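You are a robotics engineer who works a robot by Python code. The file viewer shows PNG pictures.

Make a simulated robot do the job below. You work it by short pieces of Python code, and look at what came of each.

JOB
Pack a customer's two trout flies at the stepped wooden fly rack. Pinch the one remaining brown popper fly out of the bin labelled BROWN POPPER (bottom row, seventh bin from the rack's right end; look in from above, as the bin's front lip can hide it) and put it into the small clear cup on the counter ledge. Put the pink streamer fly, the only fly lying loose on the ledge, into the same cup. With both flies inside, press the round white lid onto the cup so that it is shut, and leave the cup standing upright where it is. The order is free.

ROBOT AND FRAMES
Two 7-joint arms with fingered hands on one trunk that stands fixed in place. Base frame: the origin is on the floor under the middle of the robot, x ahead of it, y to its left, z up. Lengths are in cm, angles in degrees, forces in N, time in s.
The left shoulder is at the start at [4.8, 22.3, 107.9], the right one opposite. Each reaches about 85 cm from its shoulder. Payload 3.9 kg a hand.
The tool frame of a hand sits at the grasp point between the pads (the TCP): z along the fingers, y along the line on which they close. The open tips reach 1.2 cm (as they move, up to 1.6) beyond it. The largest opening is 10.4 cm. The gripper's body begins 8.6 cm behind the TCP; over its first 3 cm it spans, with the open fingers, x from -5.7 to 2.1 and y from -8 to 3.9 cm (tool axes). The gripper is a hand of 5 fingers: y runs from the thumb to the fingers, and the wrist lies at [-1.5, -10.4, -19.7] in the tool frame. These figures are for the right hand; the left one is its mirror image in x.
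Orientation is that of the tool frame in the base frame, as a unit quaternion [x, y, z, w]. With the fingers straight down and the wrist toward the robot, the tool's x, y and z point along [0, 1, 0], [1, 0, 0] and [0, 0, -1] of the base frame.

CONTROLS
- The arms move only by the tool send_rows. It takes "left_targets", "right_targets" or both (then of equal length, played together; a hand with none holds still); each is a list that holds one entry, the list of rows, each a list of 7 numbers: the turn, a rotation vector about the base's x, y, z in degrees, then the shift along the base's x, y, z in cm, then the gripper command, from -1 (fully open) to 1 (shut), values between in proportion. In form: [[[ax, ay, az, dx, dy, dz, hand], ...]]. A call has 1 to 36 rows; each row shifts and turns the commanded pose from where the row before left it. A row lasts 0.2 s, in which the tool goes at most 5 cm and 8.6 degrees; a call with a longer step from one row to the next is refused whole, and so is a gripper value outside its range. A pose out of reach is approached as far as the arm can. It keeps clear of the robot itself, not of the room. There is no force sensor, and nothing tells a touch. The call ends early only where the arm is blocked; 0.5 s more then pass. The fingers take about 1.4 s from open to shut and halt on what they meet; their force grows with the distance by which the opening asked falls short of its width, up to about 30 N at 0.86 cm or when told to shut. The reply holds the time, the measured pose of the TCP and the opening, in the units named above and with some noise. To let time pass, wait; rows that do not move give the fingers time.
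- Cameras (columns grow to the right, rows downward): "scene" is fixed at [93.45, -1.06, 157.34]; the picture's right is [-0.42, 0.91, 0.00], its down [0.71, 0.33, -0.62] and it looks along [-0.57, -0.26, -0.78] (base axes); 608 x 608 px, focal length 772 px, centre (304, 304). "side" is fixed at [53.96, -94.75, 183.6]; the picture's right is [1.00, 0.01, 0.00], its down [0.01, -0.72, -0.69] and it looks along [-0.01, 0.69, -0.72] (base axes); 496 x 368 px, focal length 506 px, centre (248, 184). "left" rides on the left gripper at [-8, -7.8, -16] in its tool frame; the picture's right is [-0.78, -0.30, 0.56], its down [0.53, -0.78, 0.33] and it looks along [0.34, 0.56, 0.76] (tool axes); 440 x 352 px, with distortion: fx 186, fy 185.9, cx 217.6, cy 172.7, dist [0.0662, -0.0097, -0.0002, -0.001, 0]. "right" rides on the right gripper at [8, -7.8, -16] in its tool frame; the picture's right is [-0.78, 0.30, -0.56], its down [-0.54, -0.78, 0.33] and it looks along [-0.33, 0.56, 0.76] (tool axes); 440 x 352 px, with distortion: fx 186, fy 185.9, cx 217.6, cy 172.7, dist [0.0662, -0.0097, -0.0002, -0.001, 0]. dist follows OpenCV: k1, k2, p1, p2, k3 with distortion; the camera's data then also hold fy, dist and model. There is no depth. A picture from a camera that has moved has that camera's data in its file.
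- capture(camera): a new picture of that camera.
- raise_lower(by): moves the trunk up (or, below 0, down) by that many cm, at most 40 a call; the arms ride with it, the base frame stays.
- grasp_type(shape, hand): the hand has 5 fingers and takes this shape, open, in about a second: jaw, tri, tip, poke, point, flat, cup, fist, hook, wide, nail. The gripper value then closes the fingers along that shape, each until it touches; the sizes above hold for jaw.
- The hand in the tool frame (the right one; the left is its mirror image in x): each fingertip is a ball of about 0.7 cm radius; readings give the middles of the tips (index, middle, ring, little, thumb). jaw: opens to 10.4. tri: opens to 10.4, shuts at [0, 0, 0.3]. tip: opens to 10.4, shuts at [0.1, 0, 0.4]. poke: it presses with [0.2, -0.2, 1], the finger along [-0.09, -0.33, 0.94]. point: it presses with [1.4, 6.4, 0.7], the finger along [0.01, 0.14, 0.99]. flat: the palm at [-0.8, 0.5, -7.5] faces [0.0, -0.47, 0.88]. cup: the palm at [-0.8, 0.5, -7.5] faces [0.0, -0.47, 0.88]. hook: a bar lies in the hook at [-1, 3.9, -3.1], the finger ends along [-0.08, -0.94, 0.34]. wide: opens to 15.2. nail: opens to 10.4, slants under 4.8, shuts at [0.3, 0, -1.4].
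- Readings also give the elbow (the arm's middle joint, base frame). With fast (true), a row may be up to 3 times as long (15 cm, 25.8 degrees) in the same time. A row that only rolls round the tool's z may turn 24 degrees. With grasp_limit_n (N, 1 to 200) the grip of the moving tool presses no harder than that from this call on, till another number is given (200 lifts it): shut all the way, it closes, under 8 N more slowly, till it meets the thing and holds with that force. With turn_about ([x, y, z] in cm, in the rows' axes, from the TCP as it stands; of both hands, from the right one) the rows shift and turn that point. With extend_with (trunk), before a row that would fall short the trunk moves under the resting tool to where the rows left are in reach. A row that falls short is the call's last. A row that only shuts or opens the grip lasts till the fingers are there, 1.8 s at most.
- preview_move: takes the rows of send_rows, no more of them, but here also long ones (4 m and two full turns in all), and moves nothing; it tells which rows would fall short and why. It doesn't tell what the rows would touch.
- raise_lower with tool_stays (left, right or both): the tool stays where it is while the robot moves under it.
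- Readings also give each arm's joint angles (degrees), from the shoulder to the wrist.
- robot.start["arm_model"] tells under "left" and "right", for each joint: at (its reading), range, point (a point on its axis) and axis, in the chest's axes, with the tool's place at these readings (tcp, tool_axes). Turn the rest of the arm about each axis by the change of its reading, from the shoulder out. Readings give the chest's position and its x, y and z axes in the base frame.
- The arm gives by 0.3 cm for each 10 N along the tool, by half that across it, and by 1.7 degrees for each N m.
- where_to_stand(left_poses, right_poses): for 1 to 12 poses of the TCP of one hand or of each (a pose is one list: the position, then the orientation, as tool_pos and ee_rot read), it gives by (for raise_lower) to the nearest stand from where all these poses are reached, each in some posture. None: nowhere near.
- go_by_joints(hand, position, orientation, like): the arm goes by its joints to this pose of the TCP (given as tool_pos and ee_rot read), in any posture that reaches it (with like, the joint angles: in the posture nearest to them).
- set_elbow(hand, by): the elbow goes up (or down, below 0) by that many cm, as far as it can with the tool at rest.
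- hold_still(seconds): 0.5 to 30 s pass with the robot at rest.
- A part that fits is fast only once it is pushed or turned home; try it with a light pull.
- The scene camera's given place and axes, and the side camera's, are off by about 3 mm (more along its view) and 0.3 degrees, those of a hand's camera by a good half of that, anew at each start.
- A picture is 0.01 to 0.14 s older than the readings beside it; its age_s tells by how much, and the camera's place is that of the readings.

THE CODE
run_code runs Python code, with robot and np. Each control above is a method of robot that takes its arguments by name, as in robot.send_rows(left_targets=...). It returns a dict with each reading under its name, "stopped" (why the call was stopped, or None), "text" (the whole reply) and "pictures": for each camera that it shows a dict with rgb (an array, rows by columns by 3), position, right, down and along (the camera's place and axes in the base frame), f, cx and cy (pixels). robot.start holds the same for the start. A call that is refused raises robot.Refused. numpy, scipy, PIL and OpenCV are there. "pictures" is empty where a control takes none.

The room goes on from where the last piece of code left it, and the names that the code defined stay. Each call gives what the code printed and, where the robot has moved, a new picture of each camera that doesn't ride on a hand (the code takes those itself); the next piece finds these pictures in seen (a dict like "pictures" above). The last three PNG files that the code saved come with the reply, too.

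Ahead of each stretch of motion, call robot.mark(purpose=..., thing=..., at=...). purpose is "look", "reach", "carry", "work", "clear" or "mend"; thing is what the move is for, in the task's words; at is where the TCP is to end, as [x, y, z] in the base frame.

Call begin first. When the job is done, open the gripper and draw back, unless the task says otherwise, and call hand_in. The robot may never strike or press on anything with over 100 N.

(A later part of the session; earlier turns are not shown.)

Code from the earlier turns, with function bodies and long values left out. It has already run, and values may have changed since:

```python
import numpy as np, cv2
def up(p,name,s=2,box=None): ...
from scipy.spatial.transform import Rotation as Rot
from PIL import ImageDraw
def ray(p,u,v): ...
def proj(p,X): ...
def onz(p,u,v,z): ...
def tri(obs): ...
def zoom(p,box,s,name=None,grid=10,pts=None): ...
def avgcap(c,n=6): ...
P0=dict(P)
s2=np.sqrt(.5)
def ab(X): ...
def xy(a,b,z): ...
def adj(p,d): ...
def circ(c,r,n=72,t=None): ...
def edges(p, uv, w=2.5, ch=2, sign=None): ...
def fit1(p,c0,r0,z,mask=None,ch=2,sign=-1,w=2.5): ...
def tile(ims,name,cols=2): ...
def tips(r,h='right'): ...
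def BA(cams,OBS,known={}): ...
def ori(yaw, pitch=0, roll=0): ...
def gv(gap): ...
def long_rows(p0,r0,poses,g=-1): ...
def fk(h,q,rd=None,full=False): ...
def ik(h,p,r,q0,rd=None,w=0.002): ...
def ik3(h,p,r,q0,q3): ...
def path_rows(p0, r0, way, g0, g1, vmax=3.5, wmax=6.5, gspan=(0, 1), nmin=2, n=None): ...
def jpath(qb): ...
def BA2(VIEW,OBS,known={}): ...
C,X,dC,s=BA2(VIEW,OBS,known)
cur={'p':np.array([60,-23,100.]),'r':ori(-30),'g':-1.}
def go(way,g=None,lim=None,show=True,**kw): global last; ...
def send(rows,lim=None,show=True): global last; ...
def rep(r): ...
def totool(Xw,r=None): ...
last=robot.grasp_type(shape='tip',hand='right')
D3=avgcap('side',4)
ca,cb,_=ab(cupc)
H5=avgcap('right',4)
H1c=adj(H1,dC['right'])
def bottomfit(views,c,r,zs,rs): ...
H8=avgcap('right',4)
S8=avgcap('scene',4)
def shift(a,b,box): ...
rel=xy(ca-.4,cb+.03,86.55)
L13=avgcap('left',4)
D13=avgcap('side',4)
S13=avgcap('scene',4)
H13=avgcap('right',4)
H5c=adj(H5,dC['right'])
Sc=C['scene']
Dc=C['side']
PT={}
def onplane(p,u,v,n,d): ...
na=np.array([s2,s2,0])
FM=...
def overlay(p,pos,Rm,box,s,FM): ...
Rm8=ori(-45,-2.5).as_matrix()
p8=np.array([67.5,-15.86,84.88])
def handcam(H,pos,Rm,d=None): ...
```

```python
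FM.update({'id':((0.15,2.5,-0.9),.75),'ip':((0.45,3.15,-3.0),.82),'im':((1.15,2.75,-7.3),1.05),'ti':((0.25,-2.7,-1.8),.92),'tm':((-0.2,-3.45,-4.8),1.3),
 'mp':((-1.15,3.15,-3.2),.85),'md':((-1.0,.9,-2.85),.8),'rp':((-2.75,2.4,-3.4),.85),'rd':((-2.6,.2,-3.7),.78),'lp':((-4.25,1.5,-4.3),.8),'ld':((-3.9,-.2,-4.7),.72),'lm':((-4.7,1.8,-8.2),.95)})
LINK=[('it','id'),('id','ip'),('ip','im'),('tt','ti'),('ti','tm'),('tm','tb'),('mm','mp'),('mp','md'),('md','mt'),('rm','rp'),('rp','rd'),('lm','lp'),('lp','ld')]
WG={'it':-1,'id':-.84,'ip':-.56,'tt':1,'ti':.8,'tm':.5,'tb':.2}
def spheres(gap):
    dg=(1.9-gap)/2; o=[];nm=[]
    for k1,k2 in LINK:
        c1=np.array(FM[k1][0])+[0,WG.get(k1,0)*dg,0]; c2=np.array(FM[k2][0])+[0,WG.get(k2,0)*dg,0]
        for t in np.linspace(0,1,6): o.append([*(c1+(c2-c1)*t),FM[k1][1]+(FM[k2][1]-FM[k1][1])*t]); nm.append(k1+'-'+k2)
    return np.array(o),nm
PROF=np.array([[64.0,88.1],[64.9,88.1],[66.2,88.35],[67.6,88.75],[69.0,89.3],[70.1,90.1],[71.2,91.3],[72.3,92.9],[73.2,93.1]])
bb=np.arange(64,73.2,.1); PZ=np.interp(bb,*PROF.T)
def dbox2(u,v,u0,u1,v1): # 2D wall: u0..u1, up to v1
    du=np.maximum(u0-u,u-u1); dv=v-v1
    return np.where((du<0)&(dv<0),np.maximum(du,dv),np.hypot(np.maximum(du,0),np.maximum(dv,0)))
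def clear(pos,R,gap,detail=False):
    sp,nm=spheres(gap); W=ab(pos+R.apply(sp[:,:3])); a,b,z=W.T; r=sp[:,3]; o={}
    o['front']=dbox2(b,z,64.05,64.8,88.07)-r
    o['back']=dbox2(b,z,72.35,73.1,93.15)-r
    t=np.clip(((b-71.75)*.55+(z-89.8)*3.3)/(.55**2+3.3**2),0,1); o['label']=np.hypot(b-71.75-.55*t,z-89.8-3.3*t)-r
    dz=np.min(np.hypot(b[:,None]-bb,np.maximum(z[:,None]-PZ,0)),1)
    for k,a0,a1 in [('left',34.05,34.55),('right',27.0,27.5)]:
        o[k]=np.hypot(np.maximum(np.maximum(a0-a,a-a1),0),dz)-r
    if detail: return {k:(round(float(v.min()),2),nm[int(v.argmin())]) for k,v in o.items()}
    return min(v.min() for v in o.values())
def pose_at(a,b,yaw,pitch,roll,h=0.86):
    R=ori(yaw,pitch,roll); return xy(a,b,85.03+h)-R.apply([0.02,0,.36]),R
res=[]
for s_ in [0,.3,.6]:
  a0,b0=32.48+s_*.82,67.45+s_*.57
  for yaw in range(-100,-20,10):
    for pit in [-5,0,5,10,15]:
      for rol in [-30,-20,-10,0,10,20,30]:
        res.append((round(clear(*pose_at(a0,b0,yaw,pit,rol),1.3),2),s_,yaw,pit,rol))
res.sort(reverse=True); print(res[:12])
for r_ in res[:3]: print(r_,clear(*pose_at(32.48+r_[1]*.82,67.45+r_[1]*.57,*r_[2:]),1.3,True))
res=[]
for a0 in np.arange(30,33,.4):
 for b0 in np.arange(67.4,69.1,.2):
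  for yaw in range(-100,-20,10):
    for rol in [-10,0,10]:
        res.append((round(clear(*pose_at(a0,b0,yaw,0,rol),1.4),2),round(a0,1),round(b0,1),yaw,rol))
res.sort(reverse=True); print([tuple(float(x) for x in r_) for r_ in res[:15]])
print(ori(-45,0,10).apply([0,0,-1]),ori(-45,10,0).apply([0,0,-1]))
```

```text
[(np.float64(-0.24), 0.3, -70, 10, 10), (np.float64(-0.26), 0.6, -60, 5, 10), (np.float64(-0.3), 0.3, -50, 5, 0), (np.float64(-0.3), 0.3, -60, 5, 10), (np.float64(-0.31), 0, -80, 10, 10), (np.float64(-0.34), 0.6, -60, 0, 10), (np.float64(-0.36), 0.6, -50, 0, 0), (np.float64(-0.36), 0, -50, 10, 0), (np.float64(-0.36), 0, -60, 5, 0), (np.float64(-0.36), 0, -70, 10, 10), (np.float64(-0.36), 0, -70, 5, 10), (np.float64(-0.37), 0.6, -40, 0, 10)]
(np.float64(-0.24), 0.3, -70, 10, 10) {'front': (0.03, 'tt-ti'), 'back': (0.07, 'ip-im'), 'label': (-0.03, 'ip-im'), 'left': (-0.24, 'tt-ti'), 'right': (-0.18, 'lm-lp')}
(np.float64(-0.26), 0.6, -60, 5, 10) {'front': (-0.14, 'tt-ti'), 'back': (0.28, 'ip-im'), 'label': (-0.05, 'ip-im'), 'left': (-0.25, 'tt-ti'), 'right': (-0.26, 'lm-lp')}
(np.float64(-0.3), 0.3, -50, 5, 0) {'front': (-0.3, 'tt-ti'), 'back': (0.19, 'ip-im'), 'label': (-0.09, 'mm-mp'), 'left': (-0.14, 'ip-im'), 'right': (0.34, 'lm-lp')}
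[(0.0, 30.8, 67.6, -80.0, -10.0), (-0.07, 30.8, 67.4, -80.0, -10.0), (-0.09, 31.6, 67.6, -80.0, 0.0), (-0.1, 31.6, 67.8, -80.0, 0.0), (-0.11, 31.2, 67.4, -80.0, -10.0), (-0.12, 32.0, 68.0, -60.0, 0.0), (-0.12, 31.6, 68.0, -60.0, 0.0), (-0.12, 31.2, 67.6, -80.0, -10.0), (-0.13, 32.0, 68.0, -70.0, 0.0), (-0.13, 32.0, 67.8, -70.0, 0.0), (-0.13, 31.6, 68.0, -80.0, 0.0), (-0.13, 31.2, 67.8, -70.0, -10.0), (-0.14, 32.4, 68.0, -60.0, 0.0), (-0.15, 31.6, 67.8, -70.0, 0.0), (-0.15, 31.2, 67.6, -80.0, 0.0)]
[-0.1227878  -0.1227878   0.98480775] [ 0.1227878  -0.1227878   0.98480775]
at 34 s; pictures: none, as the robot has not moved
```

```python
from scipy.optimize import minimize
def best(f,x0s):
    o=[minimize(lambda x:-f(x),x0,method='Nelder-Mead',options=dict(maxfev=500,xatol=.02,fatol=.002,initial_simplex=np.vstack([x0,x0+np.diag(st_)]))) for x0,st_ in x0s]
    o.sort(key=lambda s:s.fun); return o[0]
for gap in [1.3,1.1]:
  for s_ in [-.3,0,.3,.6,.9]:
    a0,b0=32.48+s_*.82,67.45+s_*.57
    for pmax in [5,10]:
        f=lambda x:clear(*pose_at(a0,b0,x[0],np.clip(x[1],-pmax,pmax),x[2],.9),gap)
        s=best(f,[(np.array([y,3,5.]),np.array([8,3,5.])) for y in (-50,-70)])
        print(gap,s_,pmax,round(-s.fun,2),s.x.round(0),{k:v[0] for k,v in clear(*pose_at(a0,b0,s.x[0],np.clip(s.x[1],-pmax,pmax),s.x[2],.9),gap,True).items()})
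for y0 in [-80,-60,-10,30,100,150,-120]:
    f=lambda x:clear(*pose_at(x[3],x[4],x[0],np.clip(x[1],-6,6),x[2],.9),1.3)
    s=best(f,[(np.array([y0,0,r0_,31,68.]),np.array([8,3,5.,.5,.4])) for r0_ in (-10,10)])
    print('free',y0,round(-s.fun,2),s.x.round(1))
```

```text
1.3 -0.3 5 -0.3 [-77.  13.   6.] {'front': -0.3, 'back': 0.94, 'label': 0.73, 'left': -0.3, 'right': -0.13}
1.3 -0.3 10 -0.09 [-72.  14.   3.] {'front': -0.09, 'back': 0.07, 'label': -0.01, 'left': -0.09, 'right': -0.09}
1.3 0 5 -0.28 [-70.  11.   6.] {'front': -0.28, 'back': 0.6, 'label': 0.37, 'left': -0.28, 'right': 0.18}
1.3 0 10 -0.07 [-68.  10.   6.] {'front': -0.07, 'back': 0.0, 'label': -0.07, 'left': -0.07, 'right': -0.07}
1.3 0.3 5 -0.23 [-61.   6.   6.] {'front': -0.23, 'back': 0.32, 'label': 0.06, 'left': -0.23, 'right': 0.2}
1.3 0.3 10 -0.1 [-61.   8.   7.] {'front': -0.1, 'back': 0.01, 'label': -0.1, 'left': -0.1, 'right': -0.1}
1.3 0.6 5 -0.14 [-55.   5.   8.] {'front': -0.14, 'back': 0.17, 'label': -0.14, 'left': -0.13, 'right': -0.14}
1.3 0.6 10 -0.14 [-55.   5.   8.] {'front': -0.14, 'back': 0.17, 'label': -0.14, 'left': -0.14, 'right': -0.14}
1.3 0.9 5 -0.14 [-50.   2.  10.] {'front': -0.14, 'back': 0.39, 'label': -0.14, 'left': -0.14, 'right': -0.14}
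1.3 0.9 10 -0.14 [-50.   2.  10.] {'front': -0.14, 'back': 0.39, 'label': -0.14, 'left': -0.14, 'right': -0.14}
1.1 -0.3 5 -0.25 [-77.  13.   6.] {'front': -0.25, 'back': 0.93, 'label': 0.76, 'left': -0.25, 'right': -0.13}
1.1 -0.3 10 -0.05 [-71.  10.   2.] {'front': -0.05, 'back': 0.03, 'label': -0.05, 'left': -0.05, 'right': -0.05}
1.1 0 5 -0.23 [-69.  15.   6.] {'front': -0.23, 'back': 0.59, 'label': 0.4, 'left': -0.23, 'right': 0.2}
1.1 0 10 -0.04 [-67.   9.   6.] {'front': -0.04, 'back': 0.03, 'label': -0.04, 'left': -0.04, 'right': -0.04}
1.1 0.3 5 -0.17 [-60.   7.   6.] {'front': -0.17, 'back': 0.31, 'label': 0.09, 'left': -0.17, 'right': 0.17}
1.1 0.3 10 -0.07 [-60.   7.   6.] {'front': -0.07, 'back': 0.02, 'label': -0.07, 'left': -0.07, 'right': -0.07}
1.1 0.6 5 -0.09 [-53.   4.   7.] {'front': -0.09, 'back': 0.2, 'label': -0.09, 'left': -0.09, 'right': -0.09}
1.1 0.6 10 -0.09 [-53.   4.   7.] {'front': -0.09, 'back': 0.2, 'label': -0.09, 'left': -0.09, 'right': -0.09}
1.1 0.9 5 -0.1 [-49.   1.  10.] {'front': -0.1, 'back': 0.45, 'label': -0.1, 'left': -0.1, 'right': -0.1}
1.1 0.9 10 -0.1 [-49.   1.  10.] {'front': -0.1, 'back': 0.45, 'label': -0.1, 'left': -0.1, 'right': -0.1}
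free -80 0.18 [-81.4  -6.   -3.   30.9  68.1]
free -60 0.08 [-74.1   0.1  -5.3  31.4  67.8]
free -10 0.0 [  9.1  -9.7 -10.8  30.5  67.9]
free 30 -0.18 [ 56.2  -2.4 -11.3  31.1  66.6]
free 100 0.18 [100.   12.3 -12.4  31.2  68.8]
free 150 0.35 [171.4   4.4  -2.1  30.8  68. ]
free -120 0.12 [-103.1   -6.    -7.    30.2   67. ]
at 34 s; pictures: none, as the robot has not moved
```

```python
ga,gb=32.48+.65*.82,67.45+.65*.57
pg,Rg=pose_at(ga,gb,-54,4,8,.9); print(pg,ab(pg),clear(pg,Rg,1.25,True))
for dz in [.5,1,1.5,2,3,4,5]:
    s=best(lambda x:clear(pg+xy(x[0],x[1],dz),Rg,1.25),[(np.zeros(2),np.array([.2,.2]))])
    print(dz,'straight',round(clear(pg+[0,0,dz],Rg,1.25),2),'best',round(-s.fun,2),s.x.round(2))
pre=pg+xy(-.1,-.25,3.4)
way=[(cur['p']+[0,0,2.6],ori(-45)),(xy(27.5,60.5,91.8),ori(-48,1,3)),(pre+xy(-.5,-1.2,2.2),ori(-53,3.5,7)),(pre,Rg)]
rows=path_rows(cur['p'],cur['r'],way,gv(1.6),gv(1.25),vmax=2.2,gspan=(.3,.6))
pp_=cur['p'].copy();rr=cur['r']
for r_ in rows:
    pp_=pp_+r_[3:6]; rr=Rot.from_rotvec(np.radians(r_[:3]))*rr; print(ab(pp_).round(1),round(clear(pp_,rr,1.6),2),end=' | ')
pv=robot.preview_move(right_targets=[rows+long_rows(pre,Rg,[(pg,Rg)],gv(1.25))]); print(pv['text'][:200])
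if 'every row' in pv['text']:
    robot.mark(purpose='clear',thing='pink streamer fly',at=[float(v) for v in cur['p']+[0,0,2.6]])
    send([[0,0,0,0,0,0,gv(1.6)]])
    H14=robot.capture(camera='right')['pictures']['right']
    robot.mark(purpose='reach',thing='brown popper fly',at=[float(v) for v in pg])
    send(rows)
    H15=avgcap('right',4); S15=avgcap('scene',4); D15=avgcap('side',4)
    p15=np.array(last['right_tool_pos']); R15=Rot.from_quat(last['right_ee_rot']).as_matrix()
    fly=[xy(*PT[k]) for k in ['headfront','head','hackle','tailtip','tagend']]
    zoom(S15,(105,385,295,555),6,'a.png',pts=proj(adj(S15,dC['scene']),np.vstack([tips(last)[[0,4]],fly])))
    zoom(H15,(150,140,290,290),7,'b.png',pts=proj(adj(H15,dC['right']),np.vstack([tips(last)[[0,4]],fly])))
    zoom(D15,(245,200,350,285),10,'c.png',pts=proj(adj(D15,dC['side']),np.vstack([tips(last)[[0,4]],fly])))
```

```text
[ 71.25835452 -24.67395455  86.28284464] [32.94014511 67.83438628 86.28284464] {'front': (-0.14, 'tt-ti'), 'back': (0.27, 'ip-im'), 'label': (-0.09, 'ip-im'), 'left': (-0.14, 'tt-ti'), 'right': (-0.13, 'lm-lp')}
0.5 straight -0.11 best 0.02 [-0.28 -0.04]
1 straight -0.07 best 0.13 [-0.34 -0.14]
1.5 straight -0.03 best 0.28 [-0.59 -0.2 ]
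2 straight 0.0 best 0.42 [-0.49 -0.27]
3 straight 0.25 best 0.75 [-0.59 -0.43]
4 straight 0.49 best 1.35 [-1.01 -0.87]
5 straight 0.81 best 6.367610105651687e+55 [ 9.99266947e+54 -6.36761011e+55]
[24.4 57.  87.6] 3.82 | [24.6 57.1 89.7] 4.47 | [25.7 58.4 91. ] 4.05 | [27.  60.  91.7] 3.3 | [28.4 61.6 91.8] 2.69 | [29.8 63.2 91.9] 2.57 | [31.2 64.9 91.9] 2.87 | [32.5 66.6 91.8] 1.98 | [32.8 67.3 90.4] 0.79 | [32.8 67.6 89.7] 0.54 | every row is in reach
right fingertips at the last pose, as now bent (base frame): [[72.0, -25.4, 85.9], [70.0, -25.6, 91.2], [68.4, -26.4, 91.8], [67.4, -27.1, 92.3], [70.6, -23.7, 86.1]]
t 35.6 stopped None pos [57.46, -23.09, 86.65] cmd [ 57.56 -23.02  86.55] rot err [-0.2  0.3  0.2] gap 1.59
  tips tool [[0.03, 1.43, 0.37], [-0.88, -0.37, -4.75], [-2.49, -0.68, -5.59], [-3.58, -0.75, -6.11], [0.03, -1.55, 0.27]]
  tips ab [[24.34, 58.39, 86.28], [24.33, 55.41, 86.38]] q [99.0, 38.7, -95.7, 97.2, 54.7, -94.3, 103.2]
t 38.1 stopped None pos [71.01, -24.46, 89.73] cmd [ 71.01 -24.57  89.68] rot err [ 0.1  0.2 -0. ] gap 1.24
  tips tool [[0.17, 1.34, 0.43], [-0.96, -0.4, -4.71], [-2.48, -0.7, -5.49], [-3.71, -0.85, -6.1], [-0.09, -1.37, 0.31]]
  tips ab [[32.95, 68.83, 89.23], [33.08, 66.13, 89.51]] q [98.9, 24.2, -90.6, 56.1, 58.6, -81.9, 90.4]
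at 38 s; pictures: scene, side, a.png, b.png, c.png
```

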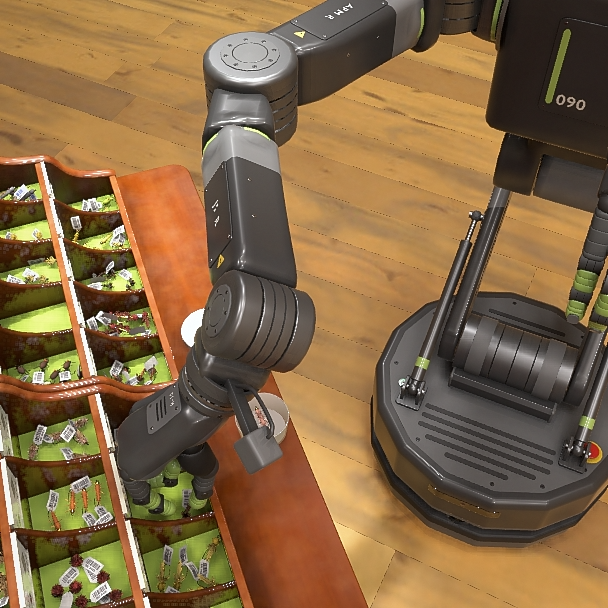

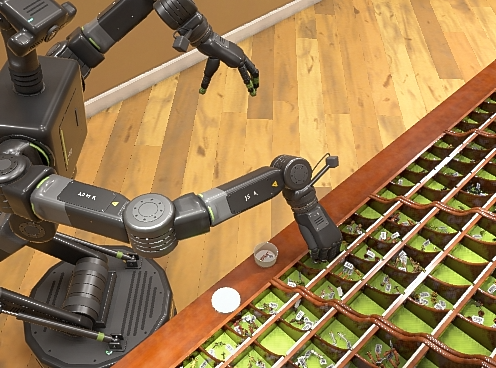

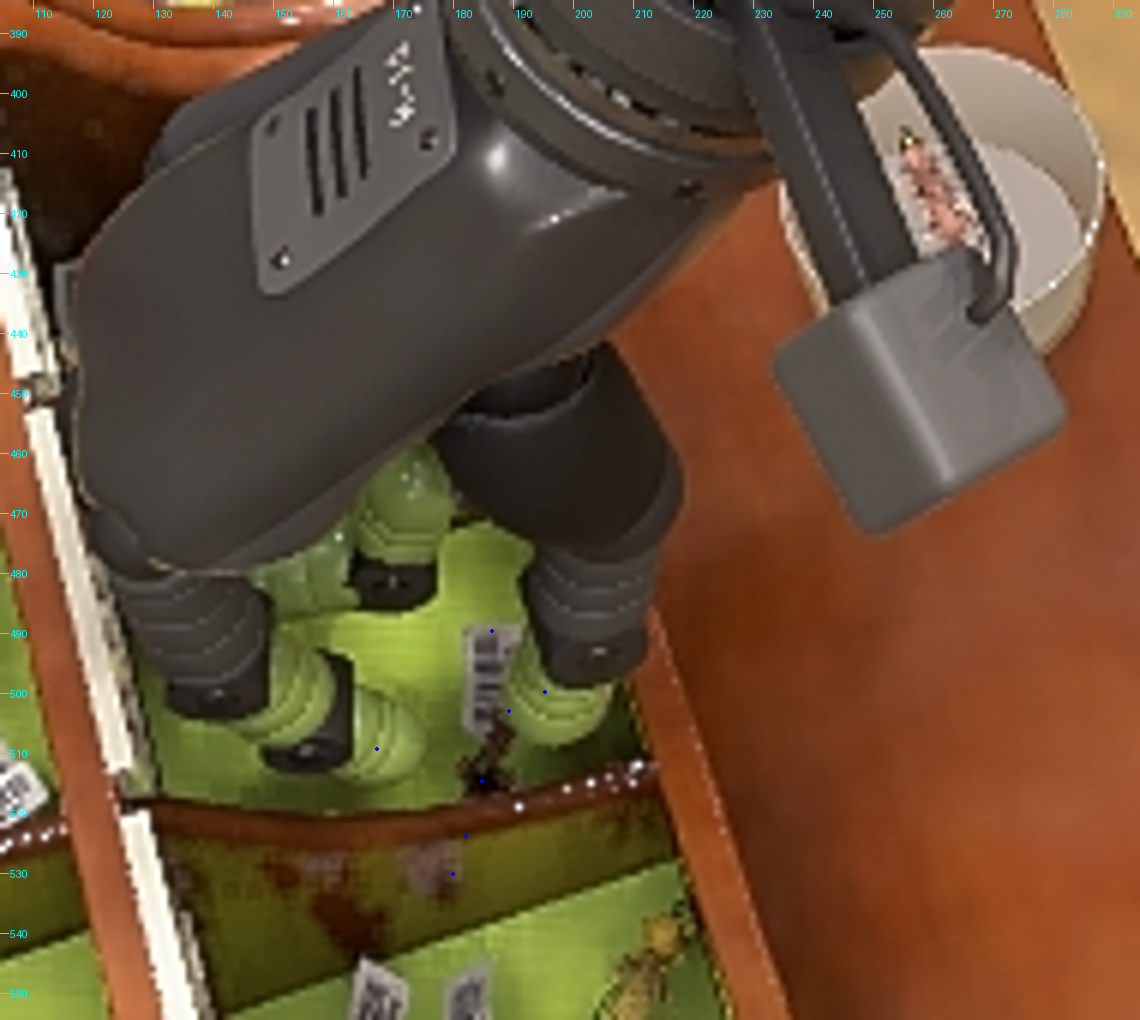

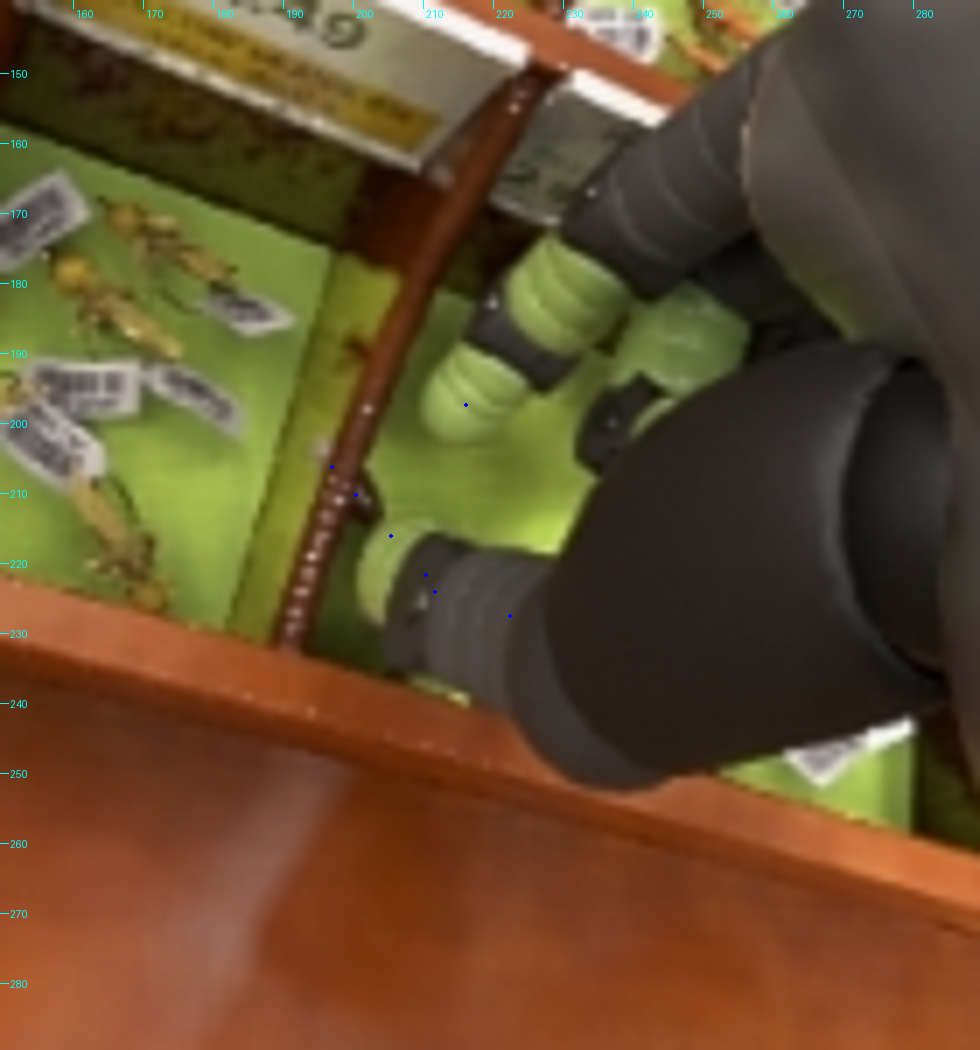

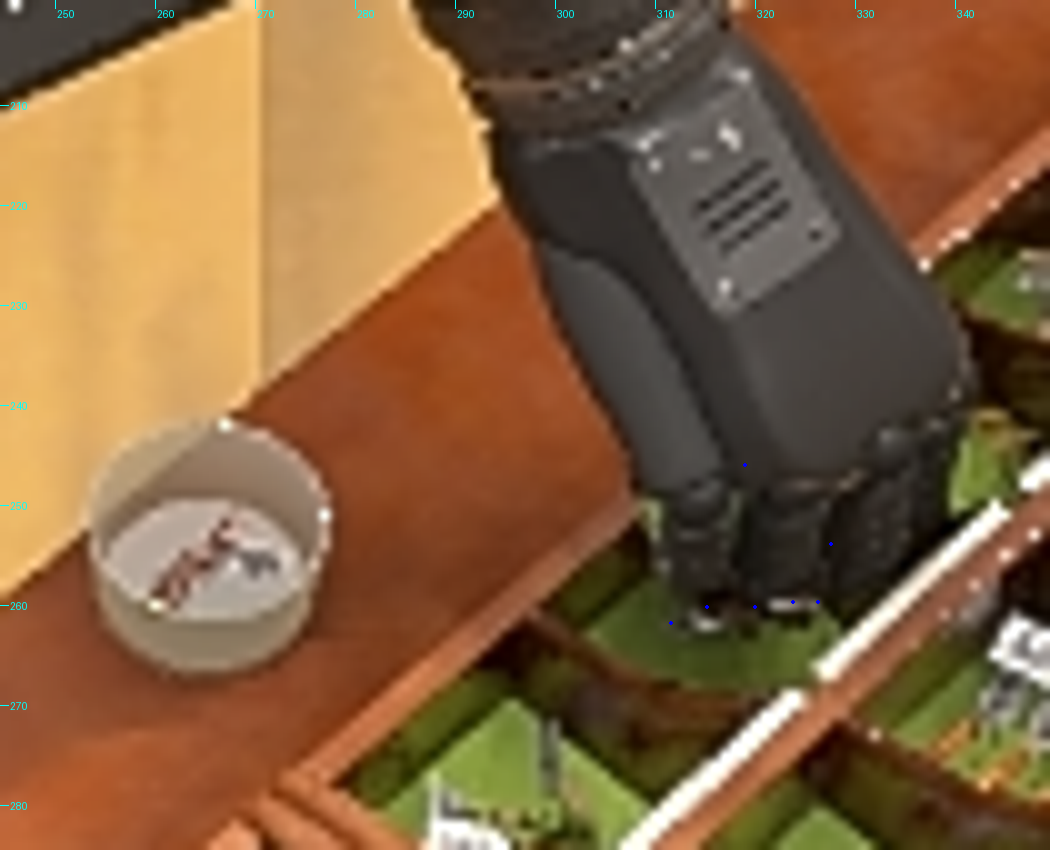

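```python
pg2=pg+xy(-.12,0.03,0.03)
go([(pg+xy(-.3,-.12,2),Rg),(pg+xy(-.22,-.03,1),Rg),(pg2,Rg)],vmax=.6)
H16=avgcap('right',4); S16=avgcap('scene',4)
tile([zoom(S16,(115,460,235,550),8,pts=proj(adj(S16,dC['scene']),np.vstack([tips(last)[[0,4]],fly]))),zoom(H16,(175,160,265,250),8,pts=proj(adj(H16,dC['right']),np.vstack([tips(last)[[0,4]],fly])))],'a.png')
```

```text
t 40.1 stopped None pos [71.37, -24.81, 86.56] cmd [ 71.19 -24.78  86.31] rot err [-0.3  0.2 -0.1] gap 1.24
  tips tool [[0.17, 1.34, 0.43], [-0.96, -0.4, -4.71], [-2.48, -0.7, -5.49], [-3.58, -0.8, -6.14], [-0.09, -1.37, 0.31]]
  tips ab [[32.95, 69.34, 86.07], [33.08, 66.63, 86.33]] q [95.8, 23.8, -90.7, 54.7, 56.7, -79.2, 91.1]
at 40 s; pictures: scene, side, a.png
```

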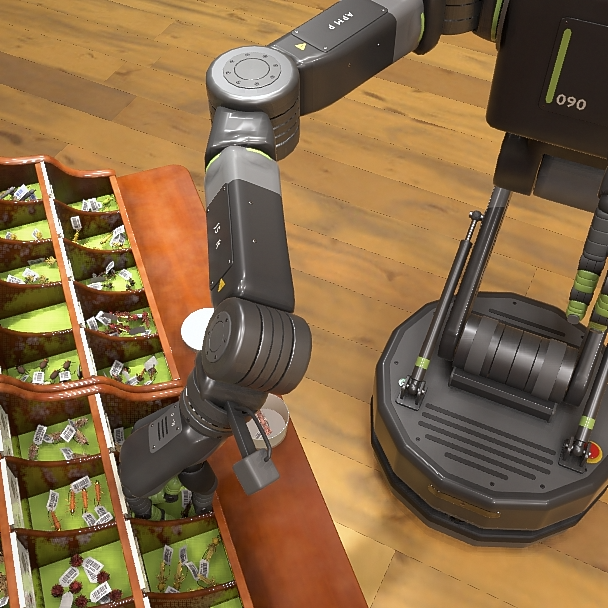

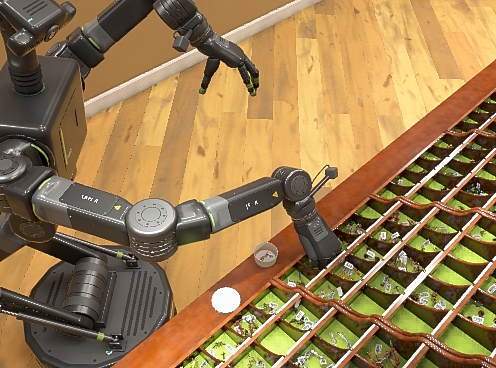

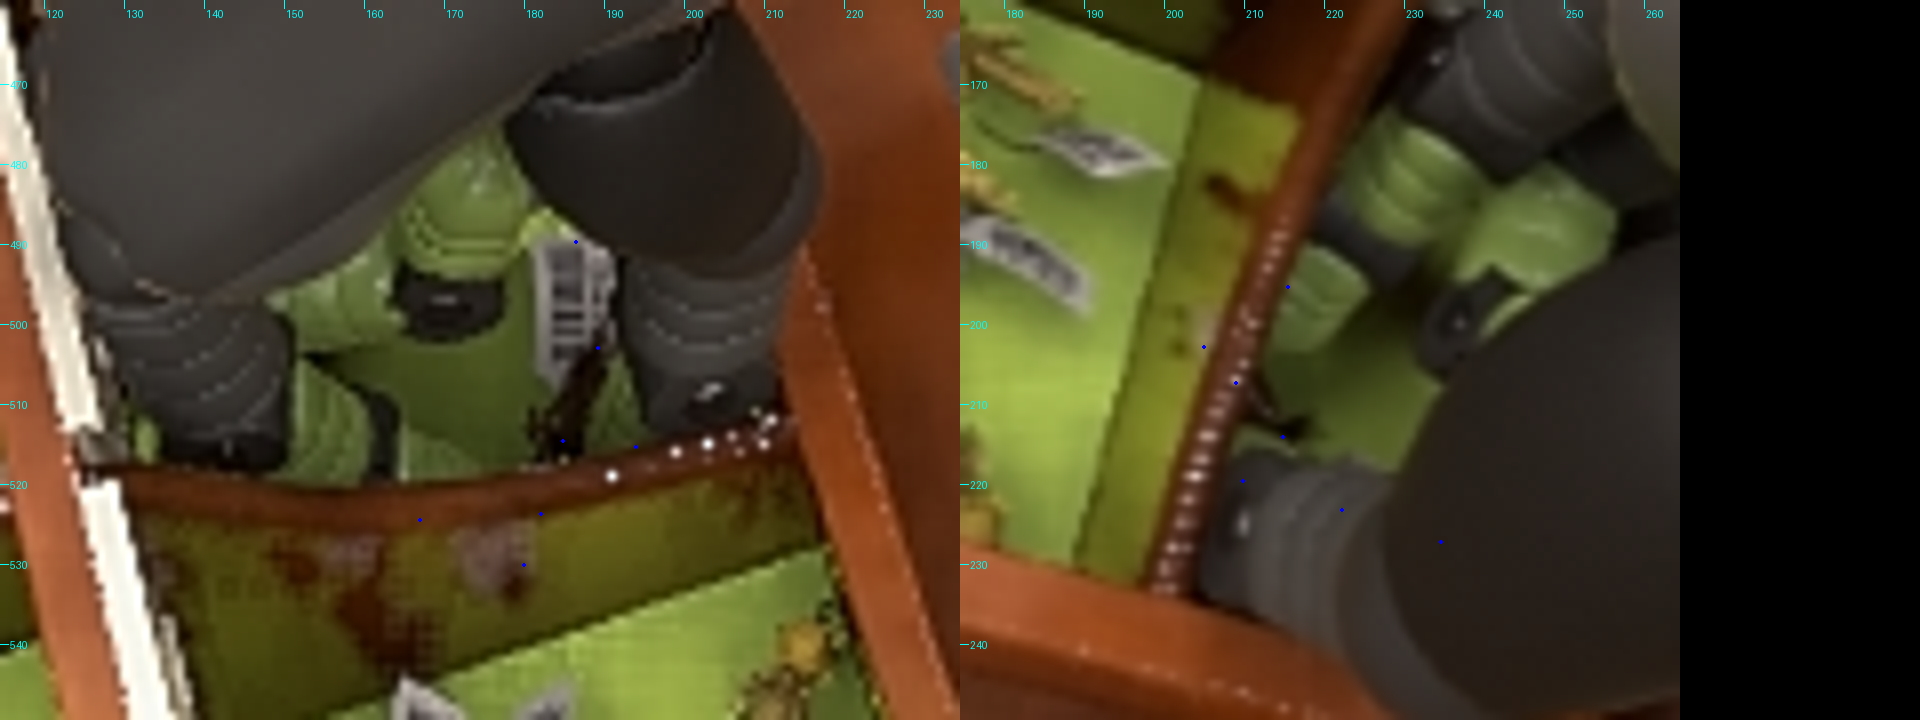

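```python
send([[0,0,0,0,0,0,gv(0.6)]],lim=2)
H17=avgcap('right',3); S17=avgcap('scene',3)
def bright(p,g=.65): return (255*(p['rgb']/255.)**g).astype(np.uint8)
tile([zoom(bright(S17),(135,475,225,545),10),zoom(bright(H16),(195,180,240,235),12),zoom(bright(H17),(195,180,240,235),12)],'a.png',3)
```

```text
t 41.0 stopped None pos [71.18, -24.71, 86.5] cmd [ 71.19 -24.78  86.31] rot err [-0.3  0.3 -0.1] gap 1.26
  tips tool [[0.08, 0.99, 0.34], [-0.74, -0.47, -4.98], [-2.51, -0.59, -5.75], [-3.49, -0.69, -6.49], [0.03, -1.08, 0.25]]
  tips ab [[32.84, 68.78, 86.11], [33.08, 66.73, 86.33]] q [95.7, 23.8, -90.8, 54.9, 56.7, -79.2, 91.1]
at 41 s; pictures: scene, side
```

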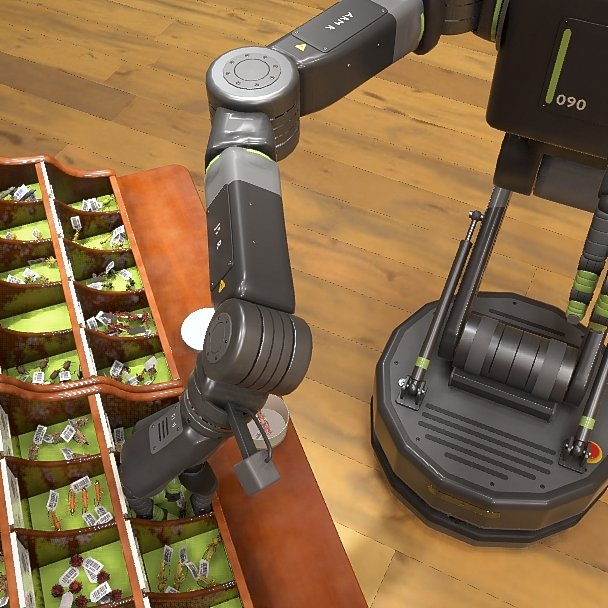

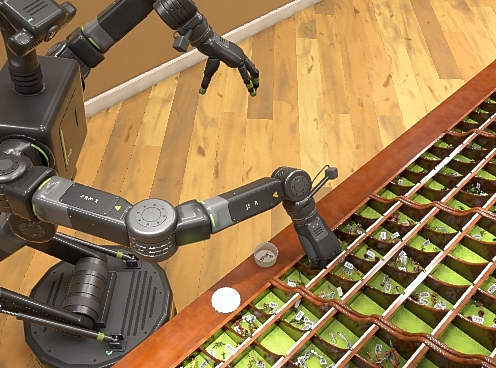

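```python
tile([zoom(bright(S17),(150,480,220,540),10),zoom(bright(H16),(195,180,240,235),12),zoom(bright(H17),(195,180,240,235),12)],'grip17.png',3)
print(last['text'])
```

```text
time_s: 41.0
left_tool_pos: [48.55, 3.1, 113.87]
left_ee_rot: [0.707, 0.707, 0.0, -0.002]
left_finger_gap: 10.39
left_shape: jaw
left_fingertips: [[-0.64, 5.83, 0.3], [1.13, 5.95, 0.37], [2.73, 6.05, -0.01], [4.32, 5.72, -1.9], [-0.05, -5.84, 0.22]]
left_joint angles: [131.5, 22.2, -86.4, 95.4, -92.2, 92.9, -107.0]
left_elbow: [30.22, 32.67, 126.1]
right_tool_pos: [71.18, -24.71, 86.5]
right_ee_rot: [0.948, 0.31, 0.052, -0.053]
right_finger_gap: 1.26
right_shape: tip
right_fingertips: [[0.08, 0.99, 0.34], [-0.74, -0.47, -4.98], [-2.51, -0.59, -5.75], [-3.49, -0.69, -6.49], [0.03, -1.08, 0.25]]
right_joint angles: [95.7, 23.8, -90.8, 54.9, 56.7, -79.2, 91.1]
right_elbow: [35.29, -33.49, 107.82]
right joints allow a turn about the tool's z of: [30.0, -110.0]
trunk travel left (down, up): [-20.5, 18.7]
chest position: [0.83, -0.03, 108.95]
chest axes: [[0.992, 0.0001, -0.1262], [0.0, 1.0, 0.0003], [0.1262, -0.0003, 0.992]]
at 41 s; pictures: none, as the robot has not moved
```

```python
tile([zoom(bright(S16),(150,480,220,540),10),zoom(bright(S17),(150,480,220,540),10)],'a.png',2)
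tile([zoom(bright(H16),(195,180,240,235),14),zoom(bright(H17),(195,180,240,235),14)],'b.png',2)
```

```text
at 41 s; pictures: a.png, b.png
```

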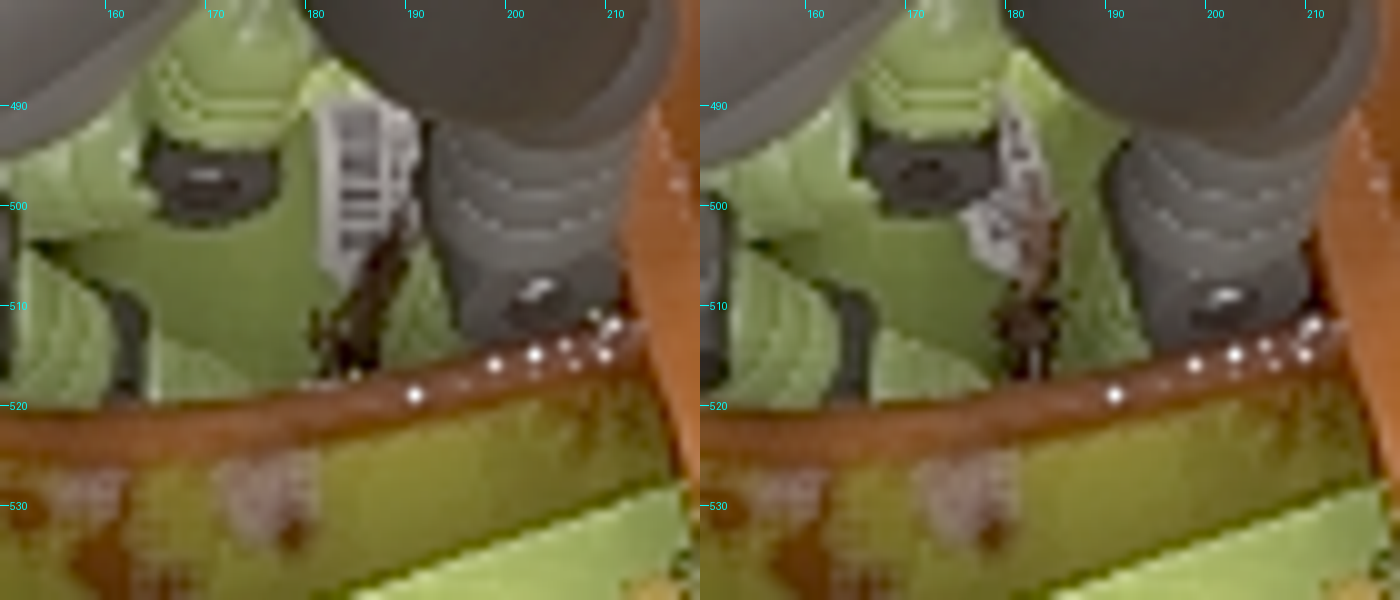

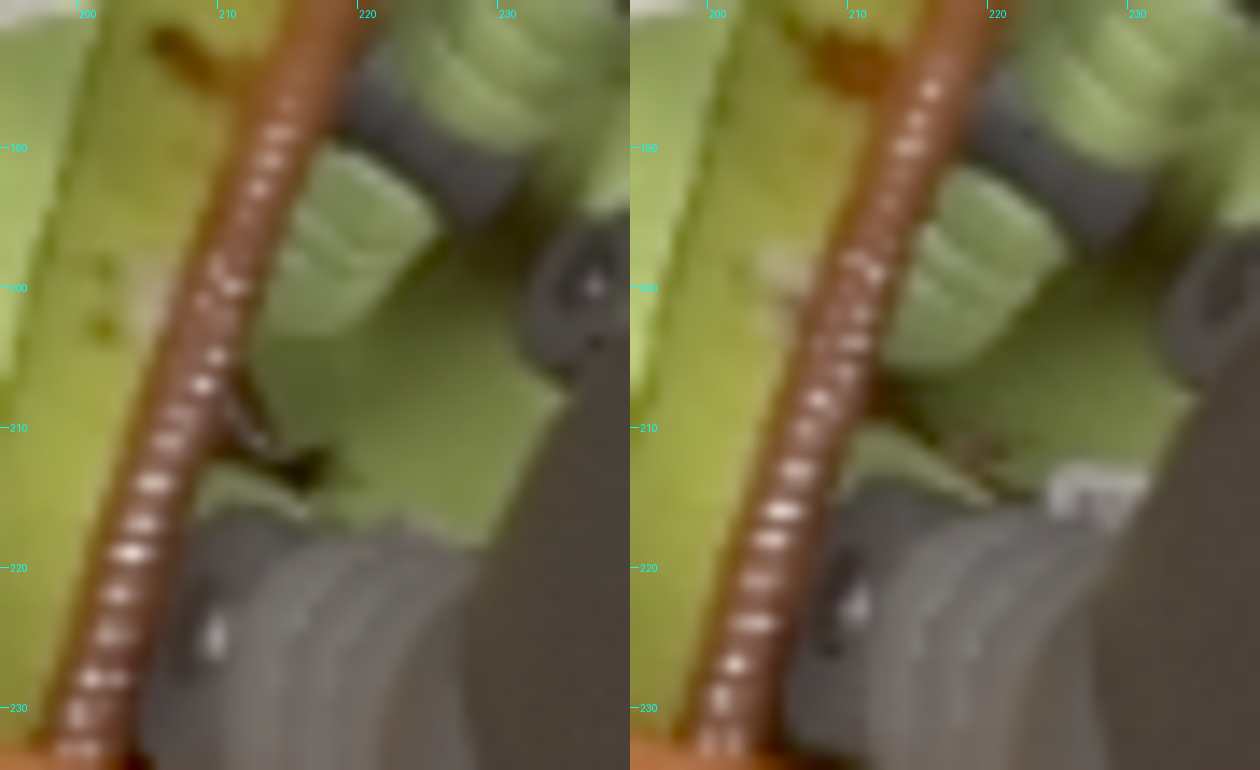

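```python
robot.mark(purpose='carry',thing='brown popper fly',at=[float(v) for v in xy(ca+.8,cb,86.6)])
g=cur['g']
send([[0,0,0,*xy(da,db,dz),g] for da,db,dz in [(-.03,0,.5),(-.1,-.05,.7),(-.1,-.08,.8)]])
H18=avgcap('right',2); S18=avgcap('scene',2)
tile([zoom(bright(S18),(150,470,220,540),10),zoom(bright(H18),(190,180,245,235),13)],'a.png',2)
```

```text
t 42.1 stopped None pos [70.94, -24.82, 88.45] cmd [ 70.94 -24.85  88.31] rot err [-0.   0.2 -0. ] gap 0.88
  tips tool [[0.07, 0.98, 0.4], [-0.8, -0.41, -4.82], [-2.44, -0.63, -5.74], [-3.58, -0.81, -6.26], [-0.03, -1.1, 0.35]]
  tips ab [[32.59, 68.67, 87.99], [32.8, 66.61, 88.18]] q [97.2, 24.7, -89.8, 56.4, 57.1, -81.2, 90.7]
at 42 s; pictures: scene, side, a.png
```

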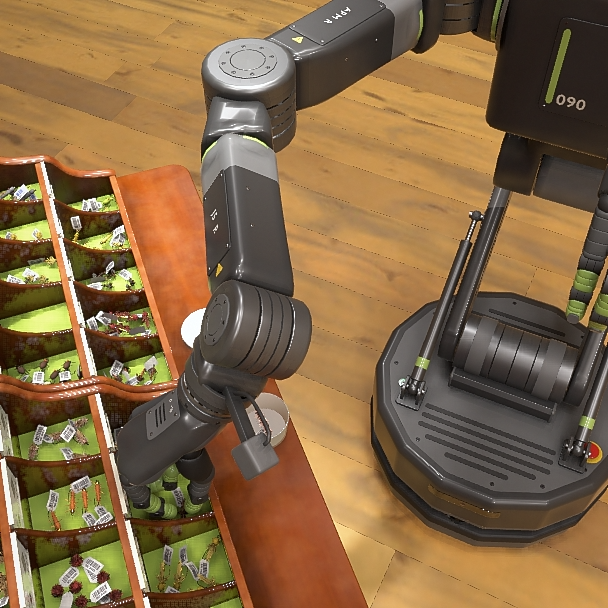

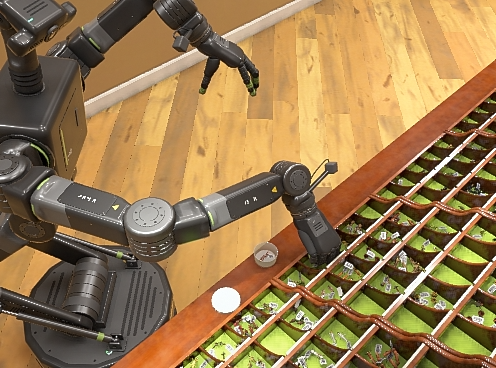

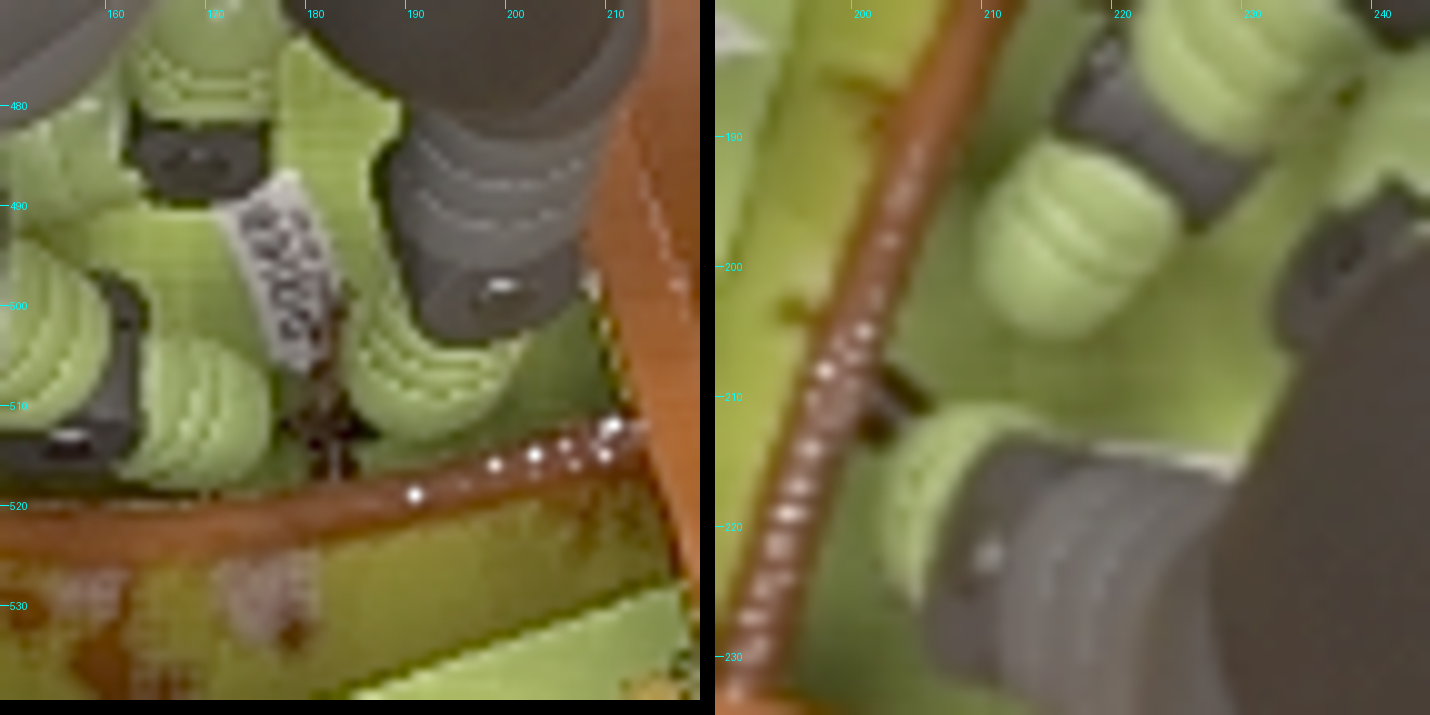

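```python
H15c=adj(H15,dC['right']);H16c=adj(H16,dC['right']);H17c=adj(H17,dC['right']);H18c=adj(H18,dC['right'])
print('floor corner bin8',[ (ab(tri([(C['scene'],142,554),(h,u,v)])[0]).round(2)) for h,u,v in [(H15c,196.5,175.5),(H16c,204.7,170.5)]])
print('hackle16',ab(tri([(C['scene'],184,514),(H16c,216.3,213),(H1c,173,165),(H5c,178.5,107.5)])[0]).round(2))
print('hackle17',ab(tri([(C['scene'],182,513),(H17c,218.5,211.7)])[0]).round(2))
for z in [85.45,85.6,85.75]:
    print(z,'hackle',ab(onz(C['scene'],182,513,z)).round(2),'tail',ab(onz(C['scene'],183,500,z+.2)).round(2),'head',ab(onz(H18c,202,210.5,z)).round(2))
D18=avgcap('side',4); L18=avgcap('left',4)
zoom(bright(H18),(170,150,290,270),9,'a.png'); zoom(D18,(295,230,345,280),18,'b.png',grid=5)
```

```text
floor corner bin8 [array([34.75, 72.28, 85.39]), array([34.45, 72.35, 84.8 ])]
hackle16 [32.51 67.47 85.98]
hackle17 [32.49 67.66 86.41]
85.45 hackle [32.03 67.68 85.45] tail [30.83 67.23 85.65] head [33.07 67.86 85.45]
85.6 hackle [32.1  67.67 85.6 ] tail [30.9  67.23 85.8 ] head [33.11 67.82 85.6 ]
85.75 hackle [32.17 67.67 85.75] tail [30.97 67.23 85.95] head [33.16 67.78 85.75]
at 42 s; pictures: a.png, b.png
```

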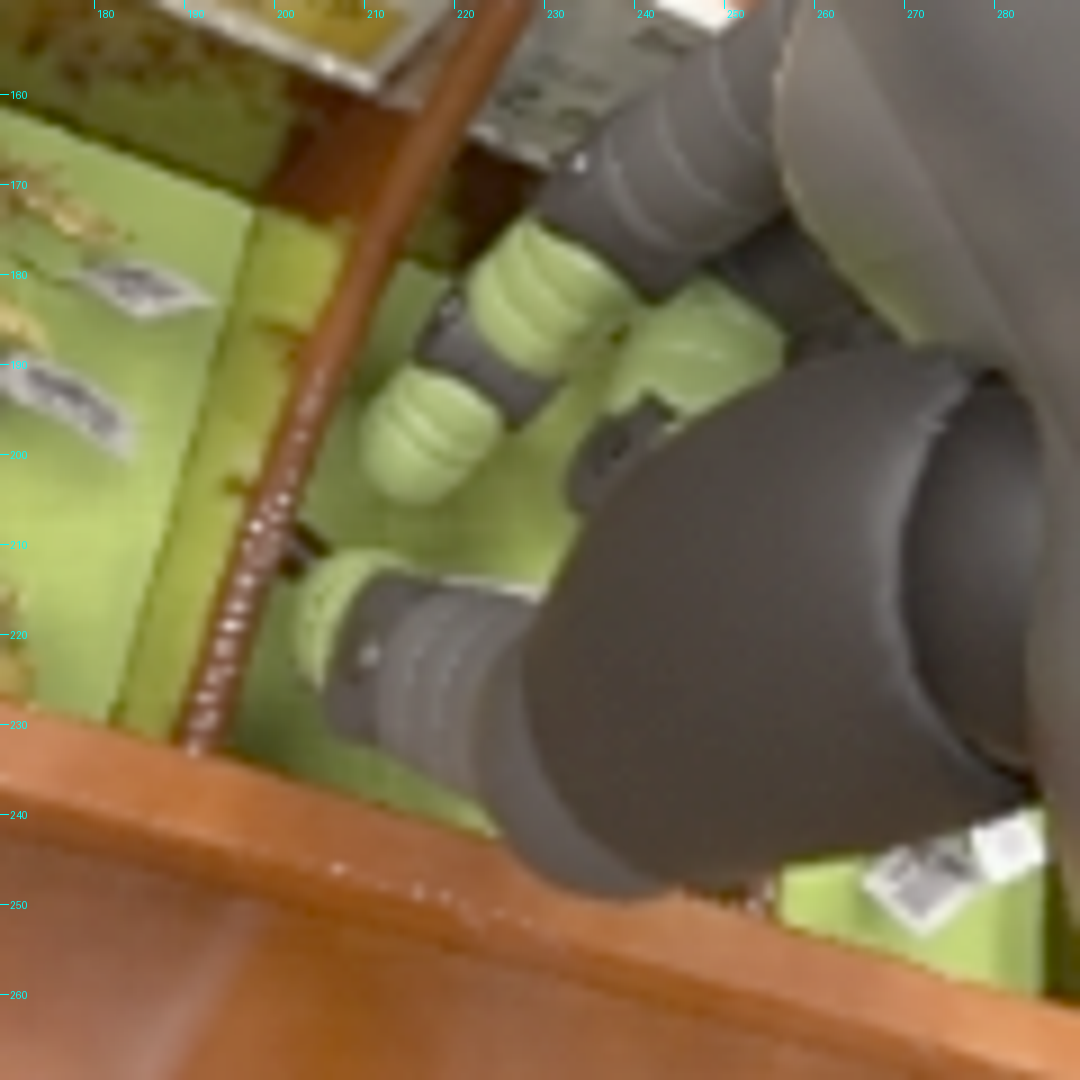

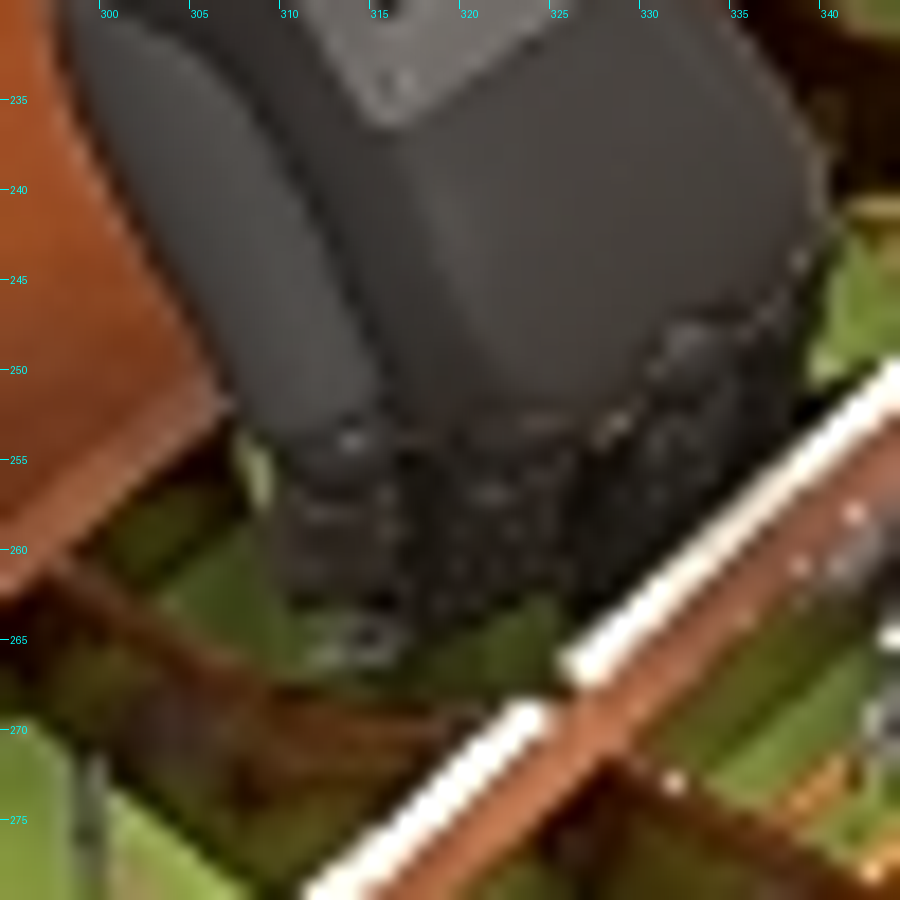

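```python
for yaw,pit,rol in [(-54,4,8),(-58,3,6),(-60,3,6),(-56,2.5,6),(-62,3,6)]:
    print(yaw,pit,rol,{k:v[0] for k,v in clear(*pose_at(32.75,67.86,yaw,pit,rol,.88),1.15,True).items()})
pg3,Rg3=pose_at(32.68,67.88,-57,3,6,.76); print(pg3)
robot.mark(purpose='mend',thing='brown popper fly',at=[float(v) for v in pg3])
go([(pg3+xy(-.1,-.08,1.1),Rg3),(pg3,Rg3)],g=gv(1.15),vmax=.6,gspan=(0,.25))
send([[0,0,0,0,0,0,gv(0.3)]],lim=2)
H19=robot.capture(camera='right')['pictures']['right']; S19=robot.capture(camera='scene')['pictures']['scene']
g=cur['g']
robot.mark(purpose='carry',thing='brown popper fly',at=[float(v) for v in xy(ca+.8,cb,86.6)])
send([[0,0,0,*xy(da,db,dz),g] for da,db,dz in [(-.03,0,.6),(-.08,-.05,.7),(-.1,-.08,.8)]])
H20=avgcap('right',2); S20=avgcap('scene',2)
tile([zoom(bright(S19),(150,470,220,540),10),zoom(bright(H19),(190,180,245,235),13),zoom(bright(S20),(150,470,220,540),10),zoom(bright(H20),(190,180,245,235),13)],'a.png',2)
```

```text
-54 4 8 {'front': -0.07, 'back': 0.22, 'label': -0.11, 'left': 0.12, 'right': -0.3}
-58 3 6 {'front': -0.08, 'back': 0.34, 'label': -0.02, 'left': -0.12, 'right': 0.09}
-60 3 6 {'front': -0.06, 'back': 0.35, 'label': -0.0, 'left': -0.2, 'right': 0.14}
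-56 2.5 6 {'front': -0.11, 'back': 0.4, 'label': -0.0, 'left': -0.05, 'right': 0.06}
-62 3 6 {'front': -0.04, 'back': 0.37, 'label': 0.02, 'left': -0.28, 'right': 0.2}
[ 71.06872178 -24.93725997  86.14544665]
t 43.9 stopped None pos [71.12, -24.8, 86.3] cmd [ 71.07 -24.94  86.15] rot err [ 0.1  0.  -0.2] gap 1.31
  tips tool [[0.12, 1.21, 0.47], [-0.8, -0.41, -4.82], [-2.52, -0.66, -5.58], [-3.66, -0.81, -6.14], [0.06, -1.31, 0.25]]
  tips ab [[32.67, 69.02, 85.78], [33.11, 66.55, 86.13]] q [95.5, 21.7, -90.7, 52.3, 55.5, -82.0, 92.7]
t 44.8 stopped None pos [71.22, -24.65, 86.33] cmd [ 71.07 -24.94  86.15] rot err [ 0.2 -0.1 -0.1] gap 0.21
  tips tool [[0.13, 0.92, 0.49], [-0.87, -0.4, -4.86], [-2.44, -0.74, -5.72], [-3.63, -0.71, -6.37], [0.09, -0.84, 0.21]]
  tips ab [[32.93, 68.7, 85.81], [33.21, 66.98, 86.18]] q [95.5, 21.8, -90.7, 52.5, 55.4, -82.0, 92.8]
t 46.0 stopped None pos [70.91, -24.86, 88.29] cmd [ 70.83 -24.99  88.25] rot err [ 0.1  0.1 -0.1] gap 0.23
  tips tool [[0.13, 0.73, 0.4], [-0.91, -0.46, -4.79], [-2.54, -0.66, -5.67], [-3.65, -0.74, -6.2], [0.09, -0.84, 0.21]]
  tips ab [[32.58, 68.45, 87.87], [32.84, 66.91, 88.14]] q [98.6, 22.6, -92.4, 54.3, 58.1, -83.5, 92.9]
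at 46 s; pictures: scene, side, a.png
```

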